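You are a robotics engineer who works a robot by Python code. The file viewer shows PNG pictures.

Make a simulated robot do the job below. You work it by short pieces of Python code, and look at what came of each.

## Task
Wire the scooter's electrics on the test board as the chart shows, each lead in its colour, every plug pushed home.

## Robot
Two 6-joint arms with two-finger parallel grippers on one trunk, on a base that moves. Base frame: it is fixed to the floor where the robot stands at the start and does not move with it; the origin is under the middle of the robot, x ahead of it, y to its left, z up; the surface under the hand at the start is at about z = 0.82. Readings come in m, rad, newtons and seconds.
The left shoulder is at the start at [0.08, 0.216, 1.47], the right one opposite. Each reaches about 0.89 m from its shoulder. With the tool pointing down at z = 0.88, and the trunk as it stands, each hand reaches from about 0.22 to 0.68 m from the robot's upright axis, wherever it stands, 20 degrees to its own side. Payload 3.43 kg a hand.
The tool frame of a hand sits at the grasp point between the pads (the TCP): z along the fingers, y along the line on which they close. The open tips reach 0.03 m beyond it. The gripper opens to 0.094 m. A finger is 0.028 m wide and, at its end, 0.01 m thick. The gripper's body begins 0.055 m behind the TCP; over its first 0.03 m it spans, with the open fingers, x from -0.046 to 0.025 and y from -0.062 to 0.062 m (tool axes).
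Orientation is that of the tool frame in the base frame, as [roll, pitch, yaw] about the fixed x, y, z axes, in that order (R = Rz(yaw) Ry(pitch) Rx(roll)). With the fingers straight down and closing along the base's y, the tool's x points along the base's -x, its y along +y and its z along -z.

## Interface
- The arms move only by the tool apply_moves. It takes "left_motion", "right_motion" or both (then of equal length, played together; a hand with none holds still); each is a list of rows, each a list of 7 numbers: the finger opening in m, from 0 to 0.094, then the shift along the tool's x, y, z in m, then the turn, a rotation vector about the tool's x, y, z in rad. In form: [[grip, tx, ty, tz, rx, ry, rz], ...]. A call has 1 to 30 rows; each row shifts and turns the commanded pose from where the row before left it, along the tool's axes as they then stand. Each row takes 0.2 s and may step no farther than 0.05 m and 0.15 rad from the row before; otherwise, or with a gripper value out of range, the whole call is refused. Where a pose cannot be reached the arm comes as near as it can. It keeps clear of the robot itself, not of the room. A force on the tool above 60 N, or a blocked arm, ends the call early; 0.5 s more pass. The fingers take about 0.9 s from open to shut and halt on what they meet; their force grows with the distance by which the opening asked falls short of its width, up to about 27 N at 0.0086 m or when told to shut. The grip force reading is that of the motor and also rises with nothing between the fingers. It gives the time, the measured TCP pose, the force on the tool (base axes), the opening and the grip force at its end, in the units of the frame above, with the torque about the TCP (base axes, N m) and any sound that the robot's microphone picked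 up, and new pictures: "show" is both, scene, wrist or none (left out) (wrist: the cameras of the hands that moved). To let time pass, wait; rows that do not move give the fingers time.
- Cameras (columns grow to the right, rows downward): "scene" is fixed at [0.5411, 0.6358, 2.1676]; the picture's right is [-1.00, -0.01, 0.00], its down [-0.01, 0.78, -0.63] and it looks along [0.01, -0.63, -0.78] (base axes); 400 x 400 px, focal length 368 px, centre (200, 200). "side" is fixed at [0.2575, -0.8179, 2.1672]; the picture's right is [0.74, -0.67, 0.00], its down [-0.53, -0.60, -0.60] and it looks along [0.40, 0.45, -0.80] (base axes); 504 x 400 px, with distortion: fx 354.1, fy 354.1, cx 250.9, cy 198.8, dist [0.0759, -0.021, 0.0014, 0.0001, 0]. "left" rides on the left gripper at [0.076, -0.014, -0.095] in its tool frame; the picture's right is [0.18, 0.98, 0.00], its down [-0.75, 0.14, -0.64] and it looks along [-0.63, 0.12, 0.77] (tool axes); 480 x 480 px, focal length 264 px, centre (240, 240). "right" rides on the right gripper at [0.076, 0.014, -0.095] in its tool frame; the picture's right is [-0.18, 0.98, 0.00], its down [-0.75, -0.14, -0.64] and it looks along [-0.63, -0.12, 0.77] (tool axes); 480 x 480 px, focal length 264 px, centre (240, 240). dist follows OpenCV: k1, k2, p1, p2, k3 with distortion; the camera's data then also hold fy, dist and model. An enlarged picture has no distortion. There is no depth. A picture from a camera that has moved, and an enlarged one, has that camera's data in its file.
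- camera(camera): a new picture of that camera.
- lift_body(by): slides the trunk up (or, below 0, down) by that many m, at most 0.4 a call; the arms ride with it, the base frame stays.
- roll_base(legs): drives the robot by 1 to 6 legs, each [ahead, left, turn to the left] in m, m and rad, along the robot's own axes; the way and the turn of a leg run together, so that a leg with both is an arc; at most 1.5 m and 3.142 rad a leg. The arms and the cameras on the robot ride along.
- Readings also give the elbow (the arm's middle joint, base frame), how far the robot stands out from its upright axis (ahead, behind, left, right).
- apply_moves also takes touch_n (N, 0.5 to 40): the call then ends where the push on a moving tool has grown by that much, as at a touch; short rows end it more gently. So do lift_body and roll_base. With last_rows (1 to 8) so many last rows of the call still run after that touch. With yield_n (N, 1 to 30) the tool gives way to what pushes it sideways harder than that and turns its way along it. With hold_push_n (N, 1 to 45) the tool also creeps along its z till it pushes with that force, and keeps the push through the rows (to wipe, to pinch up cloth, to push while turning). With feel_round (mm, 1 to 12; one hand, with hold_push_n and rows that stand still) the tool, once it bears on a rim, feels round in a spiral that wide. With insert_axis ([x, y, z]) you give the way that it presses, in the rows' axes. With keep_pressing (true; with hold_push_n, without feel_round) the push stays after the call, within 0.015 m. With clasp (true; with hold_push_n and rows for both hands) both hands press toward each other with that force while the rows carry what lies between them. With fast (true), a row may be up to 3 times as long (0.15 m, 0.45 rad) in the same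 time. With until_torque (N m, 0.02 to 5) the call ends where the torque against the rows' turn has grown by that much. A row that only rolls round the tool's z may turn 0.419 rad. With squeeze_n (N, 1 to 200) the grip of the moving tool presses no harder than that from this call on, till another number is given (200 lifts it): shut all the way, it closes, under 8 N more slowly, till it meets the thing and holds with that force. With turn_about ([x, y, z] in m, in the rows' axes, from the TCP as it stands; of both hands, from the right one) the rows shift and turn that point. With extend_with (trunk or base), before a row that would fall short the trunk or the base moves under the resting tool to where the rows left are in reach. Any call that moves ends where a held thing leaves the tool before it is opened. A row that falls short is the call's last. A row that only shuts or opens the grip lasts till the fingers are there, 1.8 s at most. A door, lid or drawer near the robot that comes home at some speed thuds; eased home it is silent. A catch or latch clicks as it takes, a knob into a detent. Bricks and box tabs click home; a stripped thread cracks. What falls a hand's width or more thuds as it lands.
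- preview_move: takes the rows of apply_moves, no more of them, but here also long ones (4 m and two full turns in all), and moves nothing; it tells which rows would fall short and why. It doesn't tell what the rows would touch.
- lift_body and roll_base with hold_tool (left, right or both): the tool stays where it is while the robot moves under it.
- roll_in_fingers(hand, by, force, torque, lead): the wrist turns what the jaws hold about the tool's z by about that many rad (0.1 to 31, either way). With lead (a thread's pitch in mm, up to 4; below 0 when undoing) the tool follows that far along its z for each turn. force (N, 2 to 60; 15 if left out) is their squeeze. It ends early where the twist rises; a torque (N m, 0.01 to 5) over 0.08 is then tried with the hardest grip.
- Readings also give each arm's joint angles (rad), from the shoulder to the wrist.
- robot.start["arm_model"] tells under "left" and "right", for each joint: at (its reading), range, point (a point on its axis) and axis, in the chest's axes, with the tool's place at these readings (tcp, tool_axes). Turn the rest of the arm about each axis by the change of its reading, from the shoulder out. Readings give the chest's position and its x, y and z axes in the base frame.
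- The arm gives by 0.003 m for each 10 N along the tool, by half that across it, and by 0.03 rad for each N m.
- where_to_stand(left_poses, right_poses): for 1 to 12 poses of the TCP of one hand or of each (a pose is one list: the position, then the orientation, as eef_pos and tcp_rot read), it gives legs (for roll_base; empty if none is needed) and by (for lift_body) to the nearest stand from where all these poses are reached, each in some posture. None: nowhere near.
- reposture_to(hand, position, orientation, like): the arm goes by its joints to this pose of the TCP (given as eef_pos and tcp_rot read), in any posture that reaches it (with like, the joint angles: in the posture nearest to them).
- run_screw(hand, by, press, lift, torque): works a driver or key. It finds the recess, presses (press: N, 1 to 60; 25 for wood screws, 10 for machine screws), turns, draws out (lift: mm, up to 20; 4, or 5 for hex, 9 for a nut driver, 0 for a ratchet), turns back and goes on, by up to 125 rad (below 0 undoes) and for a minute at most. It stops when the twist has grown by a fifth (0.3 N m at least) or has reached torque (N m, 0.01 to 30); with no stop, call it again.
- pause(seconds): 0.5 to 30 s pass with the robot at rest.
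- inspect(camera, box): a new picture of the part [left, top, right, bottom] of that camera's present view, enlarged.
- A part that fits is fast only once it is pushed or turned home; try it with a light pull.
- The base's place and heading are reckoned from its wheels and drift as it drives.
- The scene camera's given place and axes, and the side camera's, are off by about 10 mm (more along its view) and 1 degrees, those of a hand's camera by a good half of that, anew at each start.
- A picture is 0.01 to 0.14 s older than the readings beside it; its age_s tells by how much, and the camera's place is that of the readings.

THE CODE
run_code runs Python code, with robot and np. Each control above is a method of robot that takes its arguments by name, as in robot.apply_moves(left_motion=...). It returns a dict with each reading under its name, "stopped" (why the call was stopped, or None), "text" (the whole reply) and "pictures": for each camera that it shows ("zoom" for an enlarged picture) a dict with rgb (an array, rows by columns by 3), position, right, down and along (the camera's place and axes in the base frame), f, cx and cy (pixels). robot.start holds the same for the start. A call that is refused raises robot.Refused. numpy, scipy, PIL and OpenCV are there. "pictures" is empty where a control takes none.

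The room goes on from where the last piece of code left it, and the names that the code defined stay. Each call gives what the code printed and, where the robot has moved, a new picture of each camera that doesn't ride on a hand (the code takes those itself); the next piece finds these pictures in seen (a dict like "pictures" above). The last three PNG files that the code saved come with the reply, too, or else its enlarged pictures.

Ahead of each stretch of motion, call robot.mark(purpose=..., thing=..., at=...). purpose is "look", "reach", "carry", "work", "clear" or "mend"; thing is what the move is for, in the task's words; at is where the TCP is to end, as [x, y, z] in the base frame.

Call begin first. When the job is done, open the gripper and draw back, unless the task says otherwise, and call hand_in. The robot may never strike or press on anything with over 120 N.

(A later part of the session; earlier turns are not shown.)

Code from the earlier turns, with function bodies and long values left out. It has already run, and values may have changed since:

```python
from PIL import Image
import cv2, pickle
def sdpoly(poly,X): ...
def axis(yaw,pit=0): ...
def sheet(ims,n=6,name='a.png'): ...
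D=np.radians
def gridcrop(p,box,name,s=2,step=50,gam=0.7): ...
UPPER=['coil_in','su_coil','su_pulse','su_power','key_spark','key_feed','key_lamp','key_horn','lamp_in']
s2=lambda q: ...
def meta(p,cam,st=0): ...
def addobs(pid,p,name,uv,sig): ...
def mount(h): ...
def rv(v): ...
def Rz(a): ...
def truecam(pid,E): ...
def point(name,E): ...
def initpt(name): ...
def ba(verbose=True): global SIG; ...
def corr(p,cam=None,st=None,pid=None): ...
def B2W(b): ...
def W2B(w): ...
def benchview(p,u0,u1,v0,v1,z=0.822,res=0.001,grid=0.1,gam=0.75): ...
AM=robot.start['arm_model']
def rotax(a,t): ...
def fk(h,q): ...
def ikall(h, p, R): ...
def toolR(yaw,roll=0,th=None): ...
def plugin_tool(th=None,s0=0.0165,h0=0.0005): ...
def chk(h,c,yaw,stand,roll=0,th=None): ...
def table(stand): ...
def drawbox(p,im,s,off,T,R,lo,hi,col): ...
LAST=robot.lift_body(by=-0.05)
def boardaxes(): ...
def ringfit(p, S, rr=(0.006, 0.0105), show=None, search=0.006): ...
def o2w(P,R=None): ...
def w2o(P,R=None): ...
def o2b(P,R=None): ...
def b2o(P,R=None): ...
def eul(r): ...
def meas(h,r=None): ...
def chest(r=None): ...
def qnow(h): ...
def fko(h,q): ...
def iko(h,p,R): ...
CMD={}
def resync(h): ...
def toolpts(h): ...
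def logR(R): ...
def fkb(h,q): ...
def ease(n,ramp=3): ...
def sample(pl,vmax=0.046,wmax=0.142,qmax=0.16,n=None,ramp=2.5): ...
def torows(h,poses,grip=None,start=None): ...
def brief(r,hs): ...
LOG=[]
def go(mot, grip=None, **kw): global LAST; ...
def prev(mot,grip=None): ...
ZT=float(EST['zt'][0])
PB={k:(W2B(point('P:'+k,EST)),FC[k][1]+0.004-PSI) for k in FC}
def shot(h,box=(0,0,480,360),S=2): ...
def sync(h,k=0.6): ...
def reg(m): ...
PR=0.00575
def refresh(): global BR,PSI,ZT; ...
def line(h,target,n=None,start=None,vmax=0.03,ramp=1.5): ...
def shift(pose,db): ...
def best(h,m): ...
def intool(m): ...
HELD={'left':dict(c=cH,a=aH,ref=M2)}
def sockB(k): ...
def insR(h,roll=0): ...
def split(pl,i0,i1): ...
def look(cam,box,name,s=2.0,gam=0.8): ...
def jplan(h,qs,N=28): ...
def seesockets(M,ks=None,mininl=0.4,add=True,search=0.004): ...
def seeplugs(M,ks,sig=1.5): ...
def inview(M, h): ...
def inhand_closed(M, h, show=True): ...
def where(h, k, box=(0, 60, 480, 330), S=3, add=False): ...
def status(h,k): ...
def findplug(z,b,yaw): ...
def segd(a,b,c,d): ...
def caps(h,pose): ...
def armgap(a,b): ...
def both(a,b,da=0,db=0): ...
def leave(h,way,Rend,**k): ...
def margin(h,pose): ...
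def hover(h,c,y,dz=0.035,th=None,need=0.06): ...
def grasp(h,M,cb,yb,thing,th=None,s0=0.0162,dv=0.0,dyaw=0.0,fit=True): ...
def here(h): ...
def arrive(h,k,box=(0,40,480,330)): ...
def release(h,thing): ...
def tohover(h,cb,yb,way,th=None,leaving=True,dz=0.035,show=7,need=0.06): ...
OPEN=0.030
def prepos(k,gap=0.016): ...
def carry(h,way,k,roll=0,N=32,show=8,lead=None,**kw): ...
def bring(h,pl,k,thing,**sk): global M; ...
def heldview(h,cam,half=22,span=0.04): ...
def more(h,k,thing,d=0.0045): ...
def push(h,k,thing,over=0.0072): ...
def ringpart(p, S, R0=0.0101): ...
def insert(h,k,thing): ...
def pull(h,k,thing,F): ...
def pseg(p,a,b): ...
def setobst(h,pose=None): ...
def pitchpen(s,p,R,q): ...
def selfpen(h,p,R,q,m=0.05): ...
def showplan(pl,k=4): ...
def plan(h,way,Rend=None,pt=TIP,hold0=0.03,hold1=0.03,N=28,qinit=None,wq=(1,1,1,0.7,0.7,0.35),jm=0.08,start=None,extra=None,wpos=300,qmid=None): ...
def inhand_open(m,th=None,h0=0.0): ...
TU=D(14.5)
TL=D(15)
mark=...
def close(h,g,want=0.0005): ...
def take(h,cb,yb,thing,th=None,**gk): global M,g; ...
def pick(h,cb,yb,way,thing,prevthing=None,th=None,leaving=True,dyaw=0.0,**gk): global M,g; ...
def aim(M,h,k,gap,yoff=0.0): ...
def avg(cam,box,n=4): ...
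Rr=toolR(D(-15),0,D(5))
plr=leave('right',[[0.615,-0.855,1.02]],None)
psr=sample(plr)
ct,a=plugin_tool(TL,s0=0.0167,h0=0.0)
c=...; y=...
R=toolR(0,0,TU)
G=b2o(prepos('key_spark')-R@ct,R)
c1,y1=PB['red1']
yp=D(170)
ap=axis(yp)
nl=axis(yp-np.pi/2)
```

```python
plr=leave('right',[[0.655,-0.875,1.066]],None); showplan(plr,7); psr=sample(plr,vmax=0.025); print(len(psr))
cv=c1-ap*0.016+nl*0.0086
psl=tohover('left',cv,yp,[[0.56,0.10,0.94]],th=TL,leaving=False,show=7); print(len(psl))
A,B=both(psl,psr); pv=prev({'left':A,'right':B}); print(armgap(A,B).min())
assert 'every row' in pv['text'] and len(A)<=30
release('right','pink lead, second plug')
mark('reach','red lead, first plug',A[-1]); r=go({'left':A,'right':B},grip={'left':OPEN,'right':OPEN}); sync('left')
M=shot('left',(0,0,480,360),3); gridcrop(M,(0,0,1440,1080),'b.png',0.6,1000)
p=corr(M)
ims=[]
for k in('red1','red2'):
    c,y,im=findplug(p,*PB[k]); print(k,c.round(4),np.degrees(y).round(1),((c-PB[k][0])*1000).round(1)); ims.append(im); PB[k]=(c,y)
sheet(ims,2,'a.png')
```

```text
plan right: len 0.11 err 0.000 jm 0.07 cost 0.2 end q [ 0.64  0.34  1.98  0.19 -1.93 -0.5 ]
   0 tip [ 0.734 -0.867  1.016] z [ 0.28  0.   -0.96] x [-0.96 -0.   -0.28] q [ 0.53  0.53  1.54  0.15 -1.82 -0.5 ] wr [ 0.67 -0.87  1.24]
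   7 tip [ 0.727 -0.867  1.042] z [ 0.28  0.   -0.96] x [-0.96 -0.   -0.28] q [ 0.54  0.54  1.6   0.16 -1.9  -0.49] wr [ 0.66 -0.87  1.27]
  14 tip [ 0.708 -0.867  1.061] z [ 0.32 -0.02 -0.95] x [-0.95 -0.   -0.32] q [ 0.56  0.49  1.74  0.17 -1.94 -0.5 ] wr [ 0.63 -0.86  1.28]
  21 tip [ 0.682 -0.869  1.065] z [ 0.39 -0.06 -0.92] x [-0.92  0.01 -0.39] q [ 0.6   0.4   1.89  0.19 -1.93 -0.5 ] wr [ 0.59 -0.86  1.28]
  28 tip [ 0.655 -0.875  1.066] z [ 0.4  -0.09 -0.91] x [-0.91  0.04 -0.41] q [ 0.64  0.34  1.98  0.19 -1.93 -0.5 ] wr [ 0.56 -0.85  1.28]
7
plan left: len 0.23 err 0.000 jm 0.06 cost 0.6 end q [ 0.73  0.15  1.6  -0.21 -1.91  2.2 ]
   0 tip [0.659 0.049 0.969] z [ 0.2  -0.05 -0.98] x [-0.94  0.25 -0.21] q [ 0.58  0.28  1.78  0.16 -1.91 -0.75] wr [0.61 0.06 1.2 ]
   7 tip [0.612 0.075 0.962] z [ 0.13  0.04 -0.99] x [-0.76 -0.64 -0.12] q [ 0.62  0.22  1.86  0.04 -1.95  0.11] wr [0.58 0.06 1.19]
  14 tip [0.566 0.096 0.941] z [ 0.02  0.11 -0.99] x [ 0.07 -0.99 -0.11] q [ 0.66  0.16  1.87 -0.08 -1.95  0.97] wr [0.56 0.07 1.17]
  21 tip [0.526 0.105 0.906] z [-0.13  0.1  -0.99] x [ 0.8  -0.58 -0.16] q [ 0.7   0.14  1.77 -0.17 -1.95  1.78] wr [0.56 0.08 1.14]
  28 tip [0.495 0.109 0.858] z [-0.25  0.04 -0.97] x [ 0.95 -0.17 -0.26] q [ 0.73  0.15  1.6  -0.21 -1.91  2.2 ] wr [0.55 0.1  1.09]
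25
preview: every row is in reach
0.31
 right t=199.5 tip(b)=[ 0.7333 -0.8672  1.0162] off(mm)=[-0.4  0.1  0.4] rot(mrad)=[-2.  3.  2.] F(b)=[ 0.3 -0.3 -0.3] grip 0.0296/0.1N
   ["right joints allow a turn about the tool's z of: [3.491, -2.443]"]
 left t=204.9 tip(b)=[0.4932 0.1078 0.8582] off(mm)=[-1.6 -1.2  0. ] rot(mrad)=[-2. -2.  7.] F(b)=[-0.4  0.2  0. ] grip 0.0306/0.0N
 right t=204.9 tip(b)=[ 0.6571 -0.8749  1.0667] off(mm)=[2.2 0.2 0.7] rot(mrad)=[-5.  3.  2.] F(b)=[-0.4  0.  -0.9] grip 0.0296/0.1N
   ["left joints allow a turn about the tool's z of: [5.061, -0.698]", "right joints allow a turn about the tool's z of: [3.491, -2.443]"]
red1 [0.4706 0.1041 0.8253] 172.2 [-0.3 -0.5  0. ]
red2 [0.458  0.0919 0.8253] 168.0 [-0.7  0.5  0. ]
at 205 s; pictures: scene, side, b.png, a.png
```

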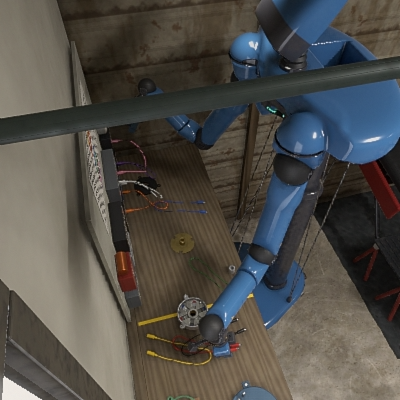

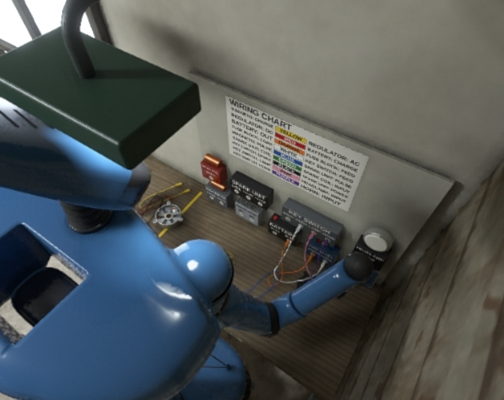

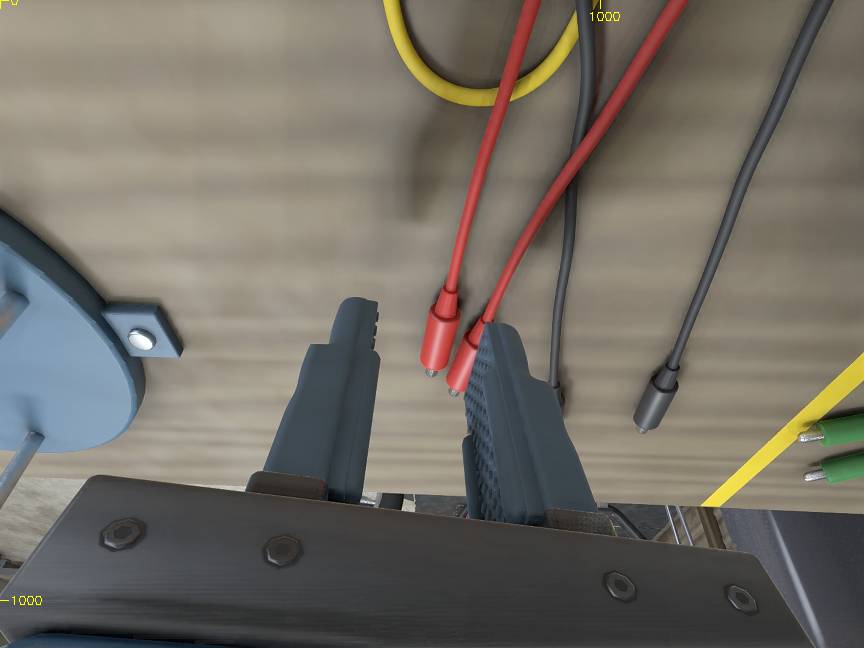

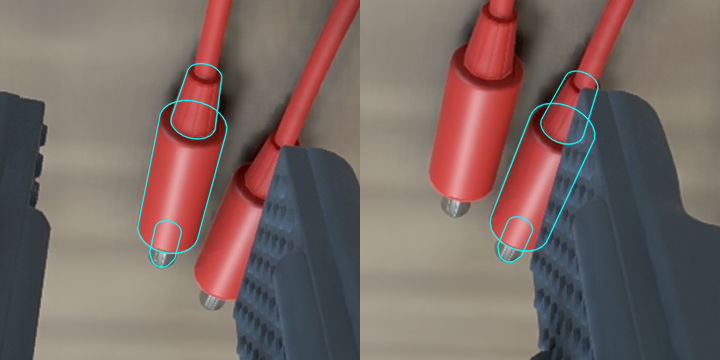

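```python
c1,y1=PB['red1']; c2,y2=PB['red2']
u0,u1,v0,v1,res=0.43,0.55,0.05,0.15,0.00012
im=benchview(p,u0,u1,v0,v1,z=ZT+PR,res=res,grid=0.02)
def px(b): return (int((v1-b[1])/res),int((u1-b[0])/res))
yq=D(171); aq=axis(yq); nq=axis(yq-np.pi/2)
def foot(cv,w,col):
    Rg=toolR(yq,0,TL); P=cv-Rg@ct
    for s in(1,-1):
        F=np.array([[0.014,s*w/2,0.03],[-0.014,s*w/2,0.03],[-0.014,s*(w/2+0.01),0.03],[0.014,s*(w/2+0.01),0.03]])@Rg.T+P
        cv2.polylines(im,[np.array([px(f) for f in F])],True,col,1,cv2.LINE_AA)
    return P,Rg
ct,at=plugin_tool(TL,s0=0.0167,h0=0.0)
cv=c1-aq*0.0165+nq*(0.015-PR-0.0003)
foot(cv,0.030,(0,255,0))
for c,y in((c1,y1),(c2,y2)):
    a_=axis(y); n_=axis(y+np.pi/2)
    cv2.polylines(im,[np.array([px(c+a_*i*0.013+n_*j*PR) for i,j in((1,1),(1,-1),(-1,-1),(-1,1))])],True,(255,255,0),1,cv2.LINE_AA)
Image.fromarray(im).save('a.png')
```

```text
at 205 s; pictures: a.png
```

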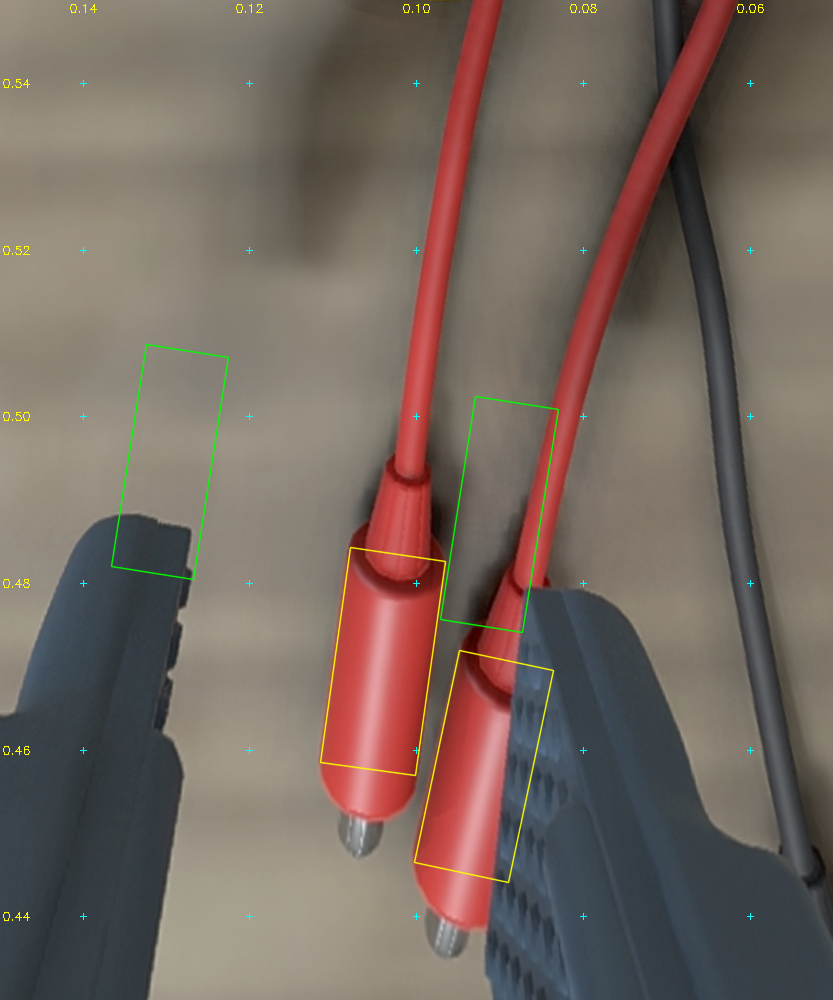

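```python
h='left'
Rg=toolR(yq,0,TL); G=b2o(cv-Rg@ct,Rg)
A=shift(G,[0,0,0.014]); p0,R0=CMD[h]; w=logR(A[1]@R0.T); n=4
ps=[(p0+(A[0]-p0)*[min(1,x*1.4),min(1,x*1.4),x],rv(w*min(1,x*1.4))@R0) for x in np.arange(1,n+1)/n]
ps+=[shift(G,[0,0,zz]) for zz in(0.010,0.007,0.004,0.002,0.0008)]
mark('reach','red lead, first plug',ps[-1]); r=go({h:ps},touch_n=2.5)
M1=shot(h,(160,100,320,260),3); pt,Rt=o2b(*best(h,M1)); print('corner',((pt+Rt@[0.014,0,0.03])[2]-ZT)*1000, 'pose err',((pt-o2b(*G)[0])*1000).round(1))
p=corr(M1); Image.fromarray(M1['rgb']).resize((900,900),Image.LANCZOS).save('a.png')
```

```text
left t=207.2 tip(b)=[0.4928 0.1095 0.8263] off(mm)=[ 1.3 -0.3  2.3] rot(mrad)=[-4. -1. -6.] F(b)=[-0.6 -0.2  2.1] grip 0.0305/0.2N
   ["left joints allow a turn about the tool's z of: [5.236, -0.698]", "stopped in row 9 (left hand): the force on the tool changed by as much as was asked; the commanded pose now lies on the row's line, as far along as the tool got"]
corner 3.367378963708978 pose err [ 1.  -0.1  3.4]
at 207 s; pictures: scene, side, a.png
```

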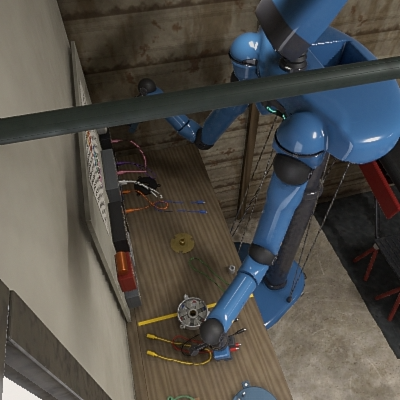

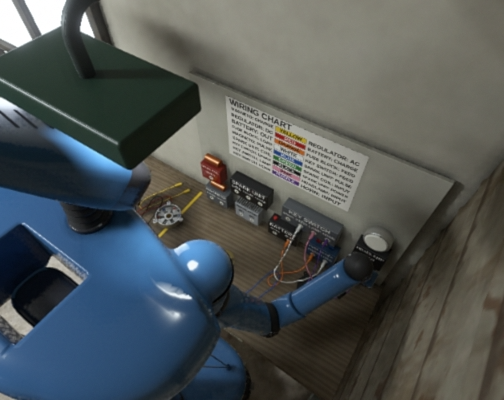

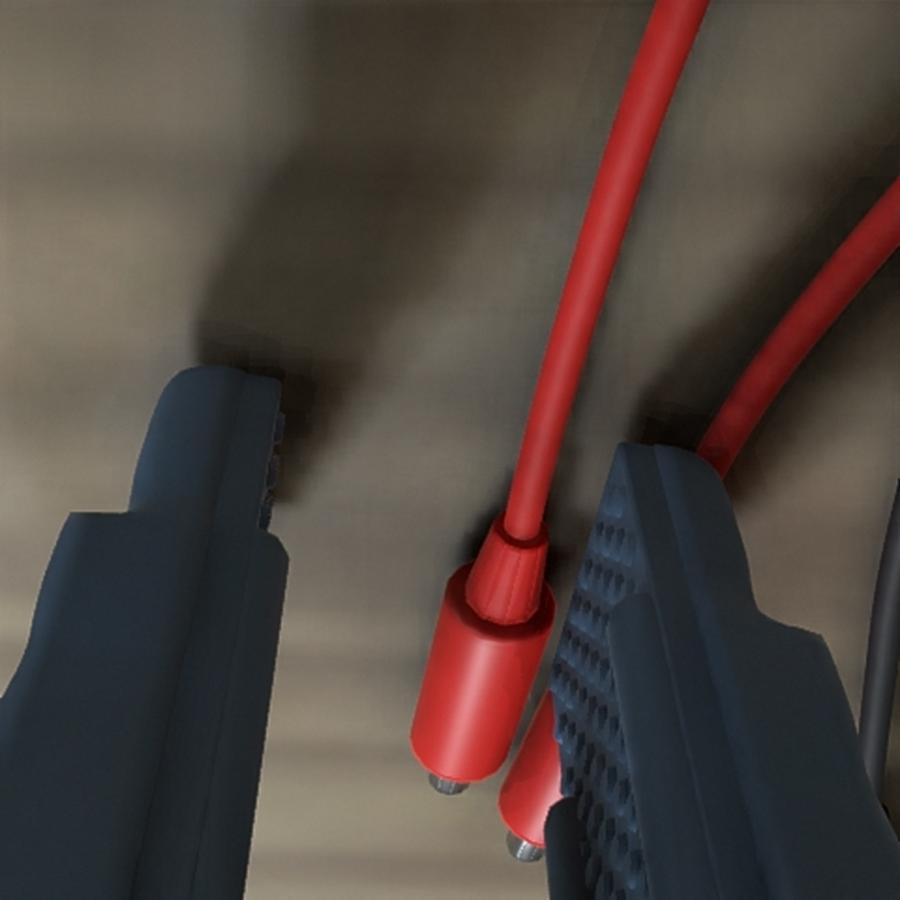

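```python
sync(h,1.0); T0=CMD[h]
ps=[shift(T0,nq*l+[0,0,zz]) for l,zz in((0.003,0.0003),(0.006,0.0),(0.009,-0.0012),(0.011,-0.0022),(0.011,-0.0022))]
mark('reach','red lead, first plug: ease it away from its twin',ps[-1]); r=go({h:ps},grip={h:[0.030,0.030,0.019,0.019,0.019]},touch_n=4)
M1=shot(h,(160,100,320,280),3); pt,Rt=o2b(*best(h,M1)); print('corner',((pt+Rt@[0.014,0,0.03])[2]-ZT)*1000)
p=corr(M1); Image.fromarray(M1['rgb']).resize((800,900),Image.LANCZOS).save('a.png')
c,y,im=findplug(p,c1+nq*0.015,y1); print(c.round(4),np.degrees(y).round(1)); Image.fromarray(im).save('b.png')
```

```text
left t=209.1 tip(b)=[0.4923 0.1196 0.8263] off(mm)=[-2.2 -0.8  2.2] rot(mrad)=[ 1. -2. -0.] F(b)=[-0.4 -0.1  0.2] grip 0.0196/0.0N
   ["left joints allow a turn about the tool's z of: [5.236, -0.698]", "stopped in row 5 (left hand): the force on the tool changed by as much as was asked; the commanded pose now lies on the row's line, as far along as the tool got"]
corner 2.873352469476842
[0.4741 0.1192 0.8253] 165.0
at 209 s; pictures: scene, side, a.png, b.png
```

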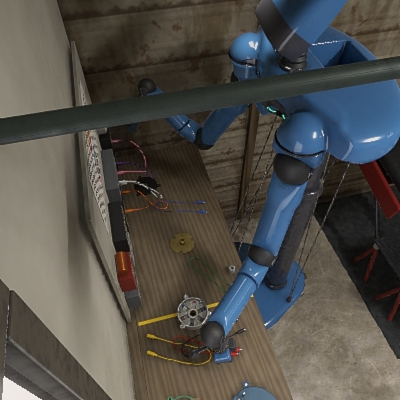

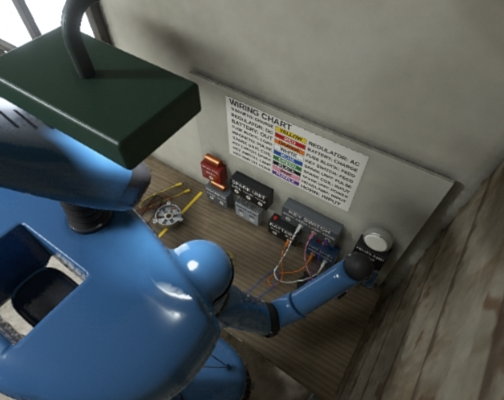

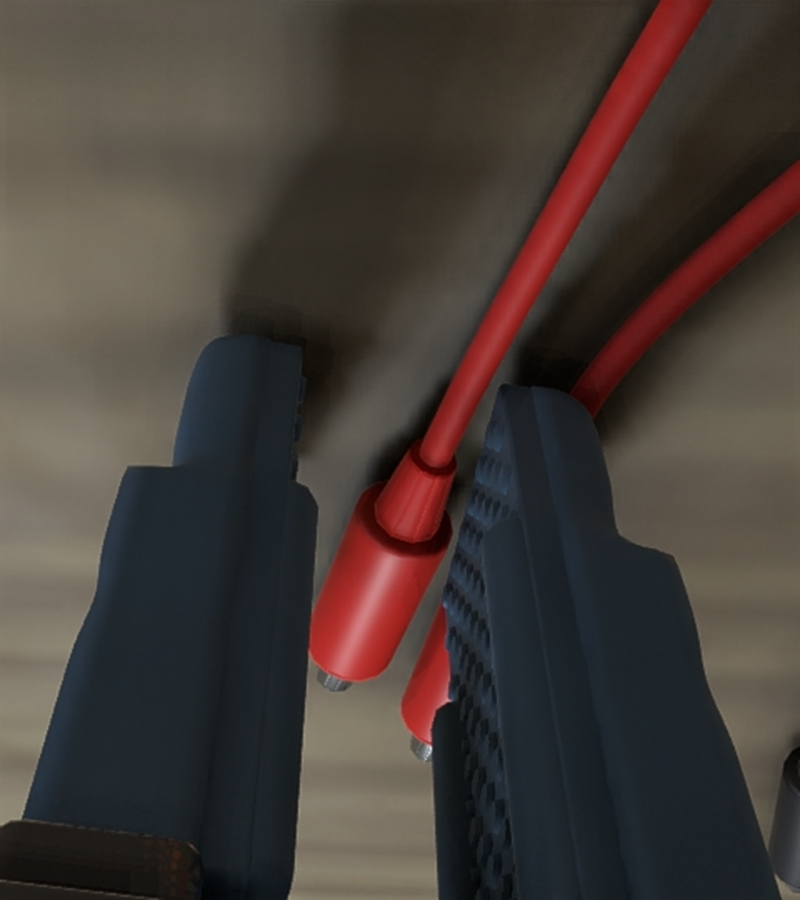

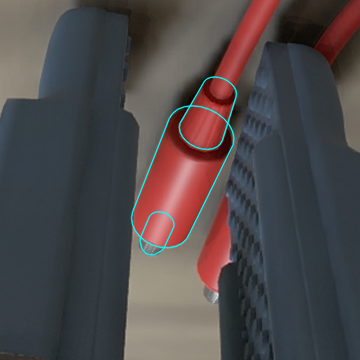

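```python
PB['red1']=(c,y); c1,y1=c,y
u0,u1,v0,v1,res=0.43,0.55,0.06,0.16,0.00012
M2=shot(h,(140,40,380,280),4); p=corr(M2)
im=benchview(p,u0,u1,v0,v1,z=ZT+PR,res=res,grid=0.02)
pt,Rt=o2b(*best(h,M2)); w=0.0196
for s in(1,-1):
    F=np.array([[0.014,s*w/2,0.03],[-0.014,s*w/2,0.03],[-0.014,s*(w/2+0.01),0.03],[0.014,s*(w/2+0.01),0.03]])@Rt.T+pt
    cv2.polylines(im,[np.array([px(f) for f in F])],True,(0,255,0),1,cv2.LINE_AA)
Image.fromarray(im).save('a.png')
z=avg('scene',[195,335,250,375]); Image.fromarray(z['rgb']).resize((800,800*z['rgb'].shape[0]//z['rgb'].shape[1]),Image.LANCZOS).save('b.png')
```

```text
at 209 s; pictures: a.png, b.png
```

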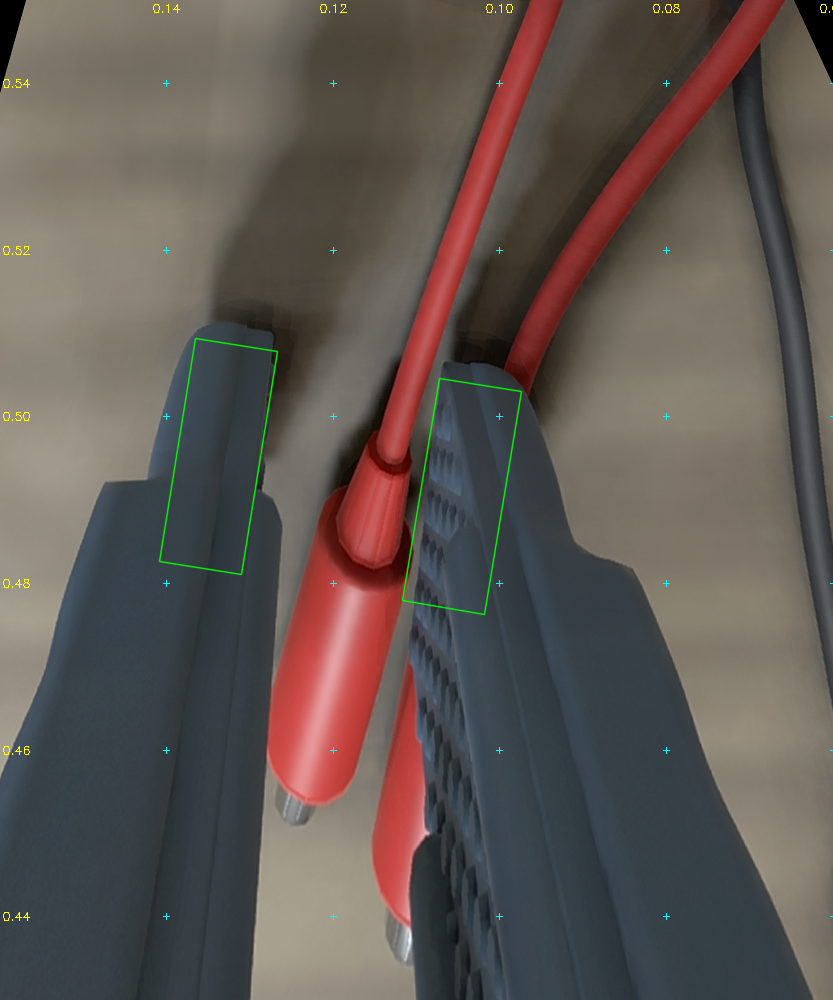

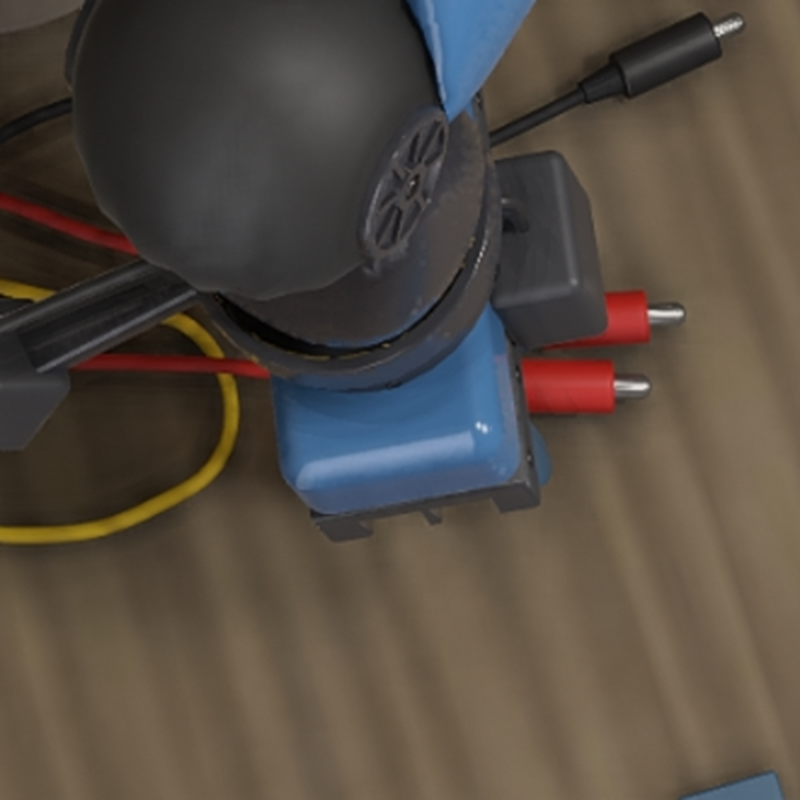

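```python
print((meas(h)[0]-CMD[h][0])*1000)
T=shift(CMD[h],[0,0,-0.0006]); mark('reach','red lead, first plug: ease its twin aside',T)
r=go({h:[T,T,T]},grip={h:[0.0196,0.054,0.054]})
M2=shot(h,(120,40,400,280),3); p=corr(M2)
im=benchview(p,u0,u1,v0,v1,z=ZT+PR,res=res,grid=0.02)
pt,Rt=o2b(*best(h,M2)); w=r['left_grip_width']; print('corner',((pt+Rt@[0.014,0,0.03])[2]-ZT)*1000)
for s in(1,-1):
    F=np.array([[0.014,s*w/2,0.03],[-0.014,s*w/2,0.03],[-0.014,s*(w/2+0.01),0.03],[0.014,s*(w/2+0.01),0.03]])@Rt.T+pt
    cv2.polylines(im,[np.array([px(f) for f in F])],True,(0,255,0),1,cv2.LINE_AA)
Image.fromarray(im).save('a.png')
```

```text
[0. 0. 0.]
 left t=210.3 tip(b)=[0.4929 0.1192 0.8265] off(mm)=[ 0.5 -0.3  0.8] rot(mrad)=[-0. -3.  3.] F(b)=[2.  0.8 2.2] grip 0.0532/0.1N
   ["left joints allow a turn about the tool's z of: [5.236, -0.698]"]
corner 2.8015307376370036
at 211 s; pictures: scene, side, a.png
```

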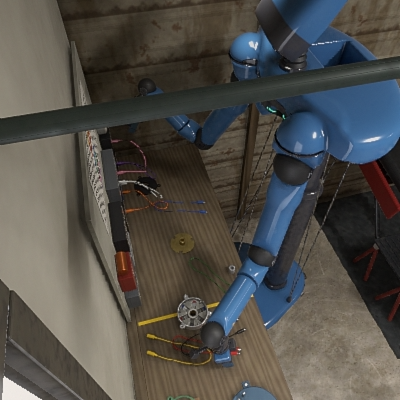

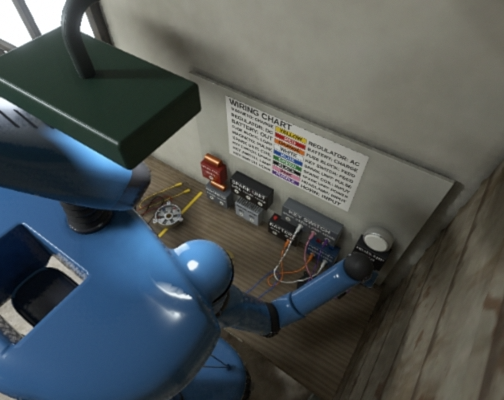

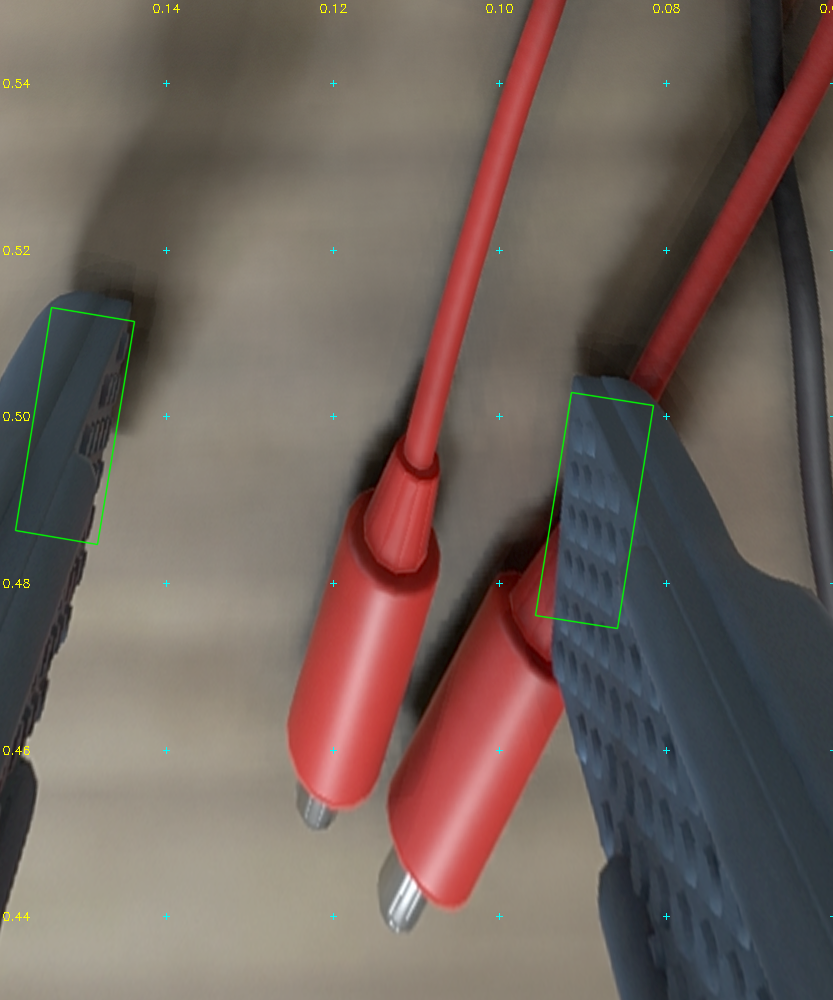

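```python
T=CMD[h]; r=go({h:[T,T]},grip={h:0.073})
def topview(box=(120,40,420,280)):
    global p,M2
    M2=shot(h,box,3); p=corr(M2)
    im=benchview(p,u0,u1,v0,v1,z=ZT+PR,res=res,grid=0.02)
    pt,Rt=o2b(*best(h,M2)); w=LAST['left_grip_width']; print('corner',((pt+Rt@[0.014,0,0.03])[2]-ZT)*1000)
    for s in(1,-1):
        F=np.array([[0.014,s*w/2,0.03],[-0.014,s*w/2,0.03],[-0.014,s*(w/2+0.01),0.03],[0.014,s*(w/2+0.01),0.03]])@Rt.T+pt
        cv2.polylines(im,[np.array([px(f) for f in F])],True,(0,255,0),1,cv2.LINE_AA)
    Image.fromarray(im).save('a.png')
topview()
c,y,im=findplug(p,c1-nq*0.003,y1); print(c.round(4),np.degrees(y).round(1)); Image.fromarray(im).save('b.png')
```

```text
left t=211.5 tip(b)=[0.4927 0.12   0.8266] off(mm)=[0.2 0.6 0.9] rot(mrad)=[-2. -5.  3.] F(b)=[0.7 1.6 2.4] grip 0.0733/0.0N
   ["left joints allow a turn about the tool's z of: [5.236, -0.698]"]
corner 2.458552894159083
[0.4741 0.1163 0.8253] 163.9
at 212 s; pictures: scene, side, a.png, b.png
```

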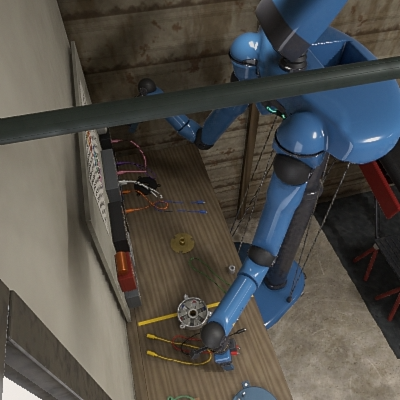

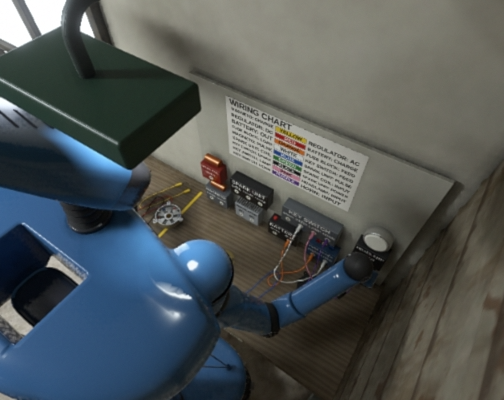

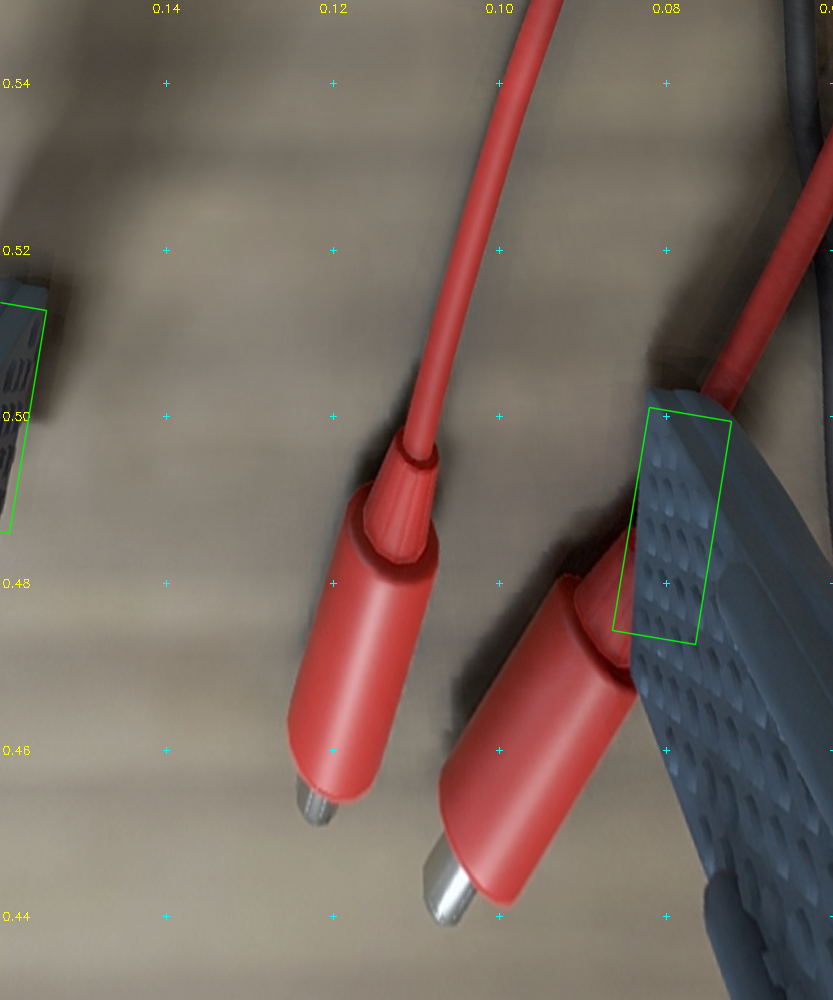

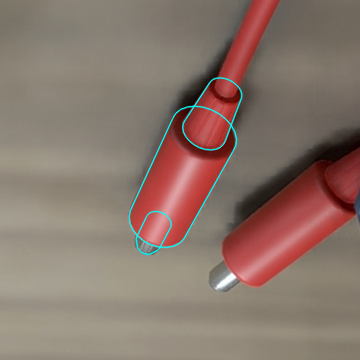

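```python
PB['red1']=(c,y); c1,y1=c,y
a1=axis(y1); n1=axis(y1-np.pi/2)
Rg=toolR(y1,0,TL); G=b2o(c1-Rg@ct,Rg)
T0=CMD[h]; U=shift(T0,[0,0,0.006]); V=shift(G,-a1*0.008+n1*0.002+[0,0,0.0115])
mid=((U[0]+V[0])/2+[0,0,0.002],rv(logR(V[1]@U[1].T)*0.5)@U[1])
mark('reach','red lead, first plug',G); r=go({h:[U,mid,V,V]},grip={h:[0.073,0.073,0.021,0.021]}); sync(h)
topview()
```

```text
left t=213.2 tip(b)=[0.4851 0.1147 0.8337] off(mm)=[-0.3 -0.5 -1. ] rot(mrad)=[6. 1. 1.] F(b)=[ 0.9 -0.2  0.2] grip 0.0209/0.1N
   ["left joints allow a turn about the tool's z of: [5.061, -0.873]"]
corner 9.824537217575147
at 213 s; pictures: scene, side, a.png
```

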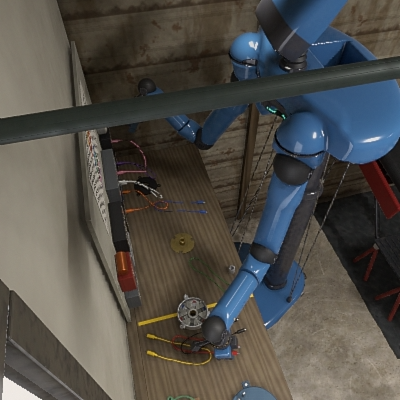

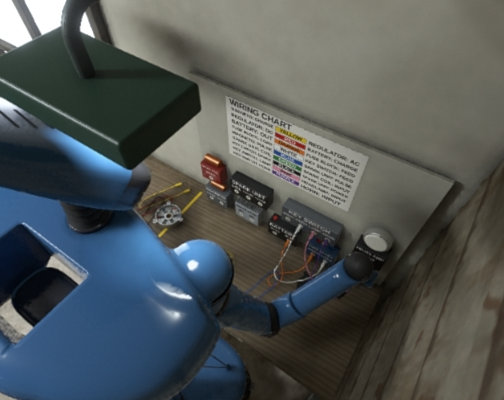

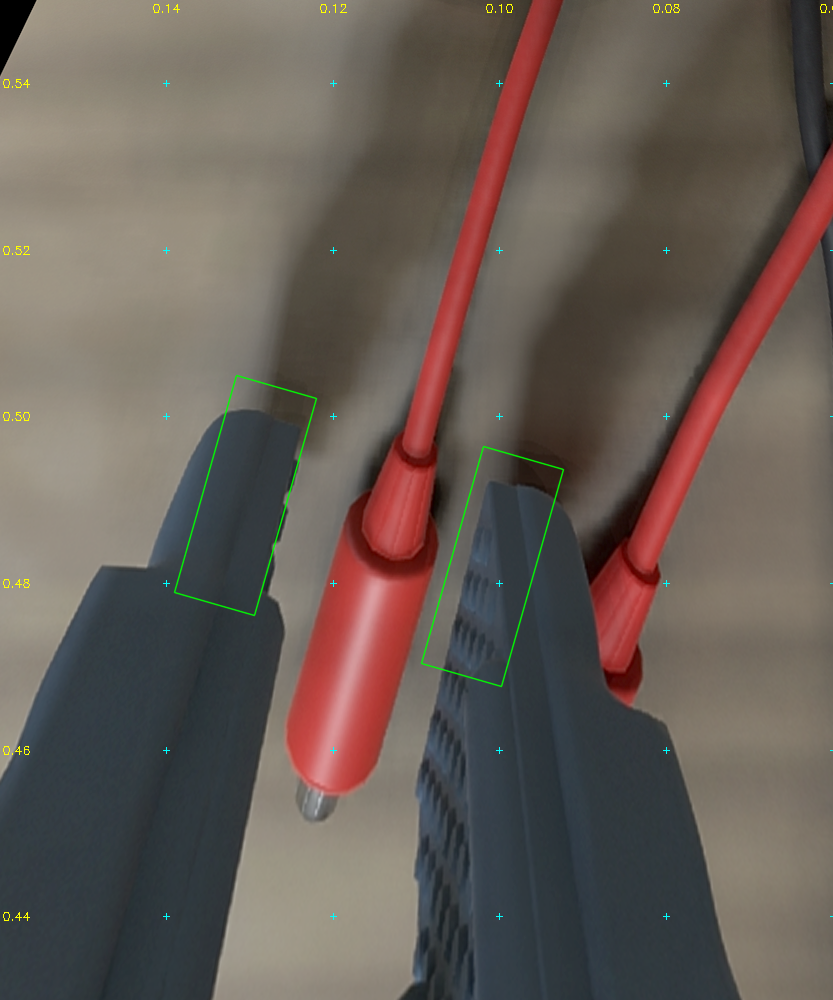

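```python
g=grasp(h,M2,c1,y1,'red lead, first plug',th=TL,s0=0.0167,dv=-0.002)
print(g['x'])
if abs(g['x'][0])<0.004: close(h,g)
```

```text
plug [0.4743 0.1164 0.8253] 163.9 moved [0.2 0.1 0. ] -0.1
margin 0.227
 left t=215.3 tip(b)=[0.4795 0.1174 0.8232] off(mm)=[ 1.6 -0.1  4. ] rot(mrad)=[4. 1. 3.] F(b)=[-0.2 -0.   1.1] grip 0.0209/0.1N
   ["left joints allow a turn about the tool's z of: [5.061, -0.873]", "stopped in row 8 (left hand): the force on the tool changed by as much as was asked; the commanded pose now lies on the row's line, as far along as the tool got"]
corner above bench (mm) -0.12
seat [ 3.33  2.7  -0.34]
[ 0.0033  0.0027 -0.0059]
 left t=215.7 tip(b)=[0.4785 0.1174 0.8231] off(mm)=[ 1.6 -0.8  0.6] rot(mrad)=[-0. -5.  1.] F(b)=[ 2.  -0.3  2.1] grip 0.0208/0.0N
   ["left joints allow a turn about the tool's z of: [5.061, -0.873]"]
seat [ 2.14  2.71 -0.29]
 left t=216.5 tip(b)=[0.4766 0.12   0.8244] off(mm)=[-0.3  2.1  1.9] rot(mrad)=[-9. -5.  1.] F(b)=[2.3 1.6 2.6] grip 0.0101/27.0N
   ["left joints allow a turn about the tool's z of: [5.061, -0.873]"]
at 217 s; pictures: scene, side, a.png
```

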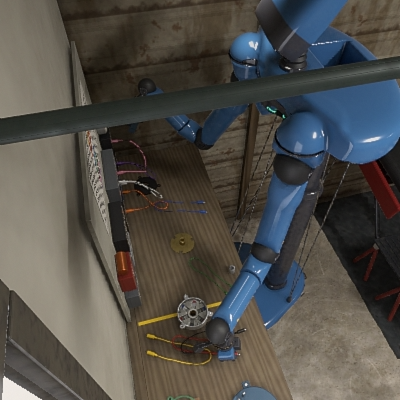

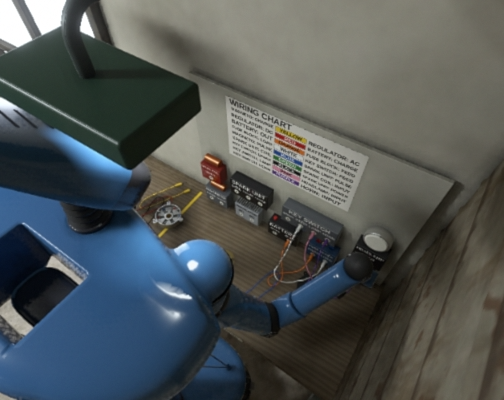

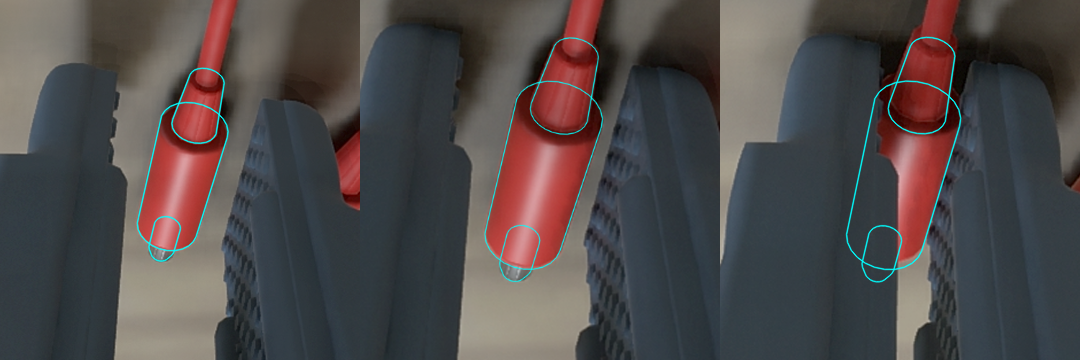

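```python
M3=shot(h,(160,100,320,260),4); x,im=inhand_closed(M3,h); print(x*1000)
pt,Rt=o2b(*best(h,M3)); print('corner',((pt+Rt@[0.014,0,0.03])[2]-ZT)*1000, 'tilt',np.degrees(np.arcsin((Rt@HELD[h]['a'])[2])))
print('seat from world',((Rt.T@(c1-pt)-plugin_tool(TL,s0=0.0162,h0=0)[0])@HELD[h]['a'])*1000)
Image.fromarray(im).save('a.png')
print([(round(l['time']),round(l['left_grip_width'],4),round(l['right_grip_width'],4)) for l in LOG if min(l['left_grip_width'],l['right_grip_width'])<0.012][::3])
```

```text
[-2.1896 -0.0525]
corner 0.18035064137567058 tilt -0.2975408828339299
seat from world -0.5185579602664464
[(14, 0.0103, 0.0941), (34, 0.0103, 0.0321), (43, 0.0103, 0.0321), (46, 0.0103, 0.0321), (62, 0.0327, 0.0105), (72, 0.0327, 0.0103), (89, 0.0327, 0.0103), (101, 0.0327, 0.0106), (106, 0.0327, 0.0106), (121, 0.0327, 0.0101), (135, 0.0327, 0.0108), (139, 0.0327, 0.0108), (156, 0.0327, 0.0104), (177, 0.0327, 0.0104), (195, 0.0327, 0.0106), (216, 0.0101, 0.0296)]
at 217 s; pictures: a.png
```

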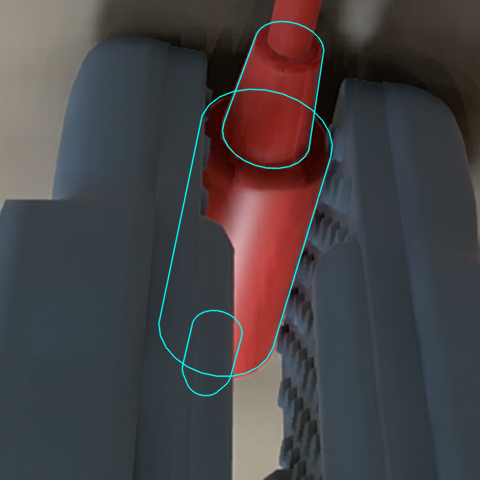

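```python
HELD[h]['c'],HELD[h]['a']=plugin_tool(TL,s0=0.0166,h0=0.0)
setobst(h); c=here(h); print(c)
way=[c+[0.002,0.012,0.04],[0.50,0.16,1.05],[0.56,0.15,1.28],[0.60,0.05,1.385],[0.63,-0.13,1.385],[0.645,-0.20,1.32],[0.645,-0.30,1.17],[0.65,-0.43,0.99]]
pl=carry(h,way,'bat_charge',N=48,wpos=100,show=3)
```

```text
[0.4737 0.1195 0.8252]
plan left: len 1.48 err 0.002 jm 0.08 cost 13.2 end q [-0.65  0.52  1.07 -0.16 -1.39  0.68]
   0 tip [0.477 0.119 0.823] z [-0.25  0.07 -0.97] x [ 0.93 -0.27 -0.26] q [ 0.77  0.11  1.53 -0.23 -1.78  2.08] wr [0.54 0.1  1.05]
   3 tip [0.483 0.141 0.913] z [-0.02  0.11 -0.99] x [ 0.86 -0.5  -0.08] q [ 0.88  0.08  1.88 -0.1  -1.89  1.72] wr [0.49 0.12 1.15]
   6 tip [0.495 0.155 1.004] z [ 0.25  0.2  -0.95] x [ 0.66 -0.75  0.02] q [ 0.98  0.08  2.16  0.09 -1.92  1.38] wr [0.44 0.11 1.23]
   9 tip [0.511 0.157 1.095] z [ 0.51  0.26 -0.82] x [ 0.42 -0.91 -0.03] q [ 1.08  0.11  2.36  0.35 -1.93  1.14] wr [0.39 0.1  1.29]
  12 tip [0.533 0.154 1.184] z [ 0.72  0.26 -0.64] x [ 0.19 -0.97 -0.18] q [ 1.16  0.19  2.46  0.62 -1.89  0.98] wr [0.36 0.09 1.33]
  15 tip [0.559 0.147 1.273] z [ 0.88  0.2  -0.42] x [ 0.03 -0.93 -0.38] q [ 1.21  0.31  2.48  0.87 -1.8   0.85] wr [0.35 0.1  1.37]
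  18 tip [0.584 0.107 1.35 ] z [ 0.97  0.02 -0.23] x [-0.12 -0.82 -0.56] q [ 1.2   0.42  2.49  1.12 -1.71  0.75] wr [0.36 0.1  1.4 ]
  21 tip [0.605 0.027 1.383] z [ 0.95 -0.27 -0.15] x [-0.3  -0.69 -0.66] q [ 1.11  0.47  2.49  1.33 -1.68  0.66] wr [0.38 0.09 1.42]
  24 tip [ 0.619 -0.064  1.383] z [ 0.83 -0.54 -0.14] x [-0.46 -0.54 -0.7 ] q [ 0.93  0.46  2.49  1.46 -1.69  0.58] wr [0.42 0.06 1.41]
  27 tip [ 0.633 -0.152  1.373] z [ 0.67 -0.73 -0.13] x [-0.58 -0.4  -0.71] q [ 0.7   0.43  2.46  1.48 -1.69  0.52] wr [0.48 0.02 1.4 ]
  30 tip [ 0.643 -0.213  1.305] z [ 0.51 -0.82 -0.26] x [-0.74 -0.27 -0.61] q [ 0.51  0.34  2.4   1.4  -1.78  0.47] wr [ 0.52 -0.02  1.37]
  33 tip [ 0.642 -0.263  1.228] z [ 0.35 -0.84 -0.41] x [-0.87 -0.14 -0.47] q [ 0.34  0.26  2.31  1.27 -1.88  0.42] wr [ 0.56 -0.07  1.32]
  36 tip [ 0.642 -0.313  1.151] z [ 0.19 -0.81 -0.55] x [-0.95 -0.02 -0.31] q [ 0.15  0.21  2.18  1.08 -1.92  0.39] wr [ 0.6  -0.12  1.28]
  39 tip [ 0.643 -0.368  1.077] z [ 0.05 -0.71 -0.7 ] x [-0.99  0.08 -0.15] q [-0.06  0.22  2.01  0.85 -1.93  0.38] wr [ 0.63 -0.2   1.24]
  42 tip [ 0.646 -0.422  1.002] z [-0.06 -0.53 -0.85] x [-0.99  0.13 -0.01] q [-0.28  0.29  1.78  0.58 -1.89  0.41] wr [ 0.66 -0.3   1.2 ]
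  45 tip [ 0.663 -0.475  0.927] z [-0.02 -0.28 -0.96] x [-1.    0.07 -0.  ] q [-0.5   0.39  1.47  0.25 -1.73  0.51] wr [ 0.67 -0.41  1.15]
  48 tip [ 0.72  -0.498  0.866] z [ 0.26  0.   -0.97] x [-0.97  0.   -0.26] q [-0.65  0.52  1.07 -0.16 -1.39  0.68] wr [ 0.66 -0.5   1.09]
at 217 s; pictures: none, as the robot has not moved
```

```python
ps=sample(split(pl,0,12),vmax=0.036,ramp=3); print(len(ps)); pv=prev({h:ps}); assert 'every row' in pv['text']
mark('carry','red lead, first plug',ps[-1]); r=go({h:ps})
z1=look('scene',[125,270,275,400],'a.png',s=2.0)
z2=look('left',[0,0,480,480],'b.png',s=1.6)
```

```text
14
preview: every row is in reach
 left t=218.6 tip(b)=[0.4934 0.1534 0.9934] off(mm)=[ -24.7    1.8 -181.3] rot(mrad)=[-436.  433.  596.] F(b)=[-0.4 -0.3 -0.4] grip 0.0000/21.0N
   ["left joints allow a turn about the tool's z of: [4.363, -1.571]", 'stopped in row 8 (left hand): the held thing left the tool; the commanded pose is now the measured one']
at 219 s; pictures: scene, side, a.png, b.png
```

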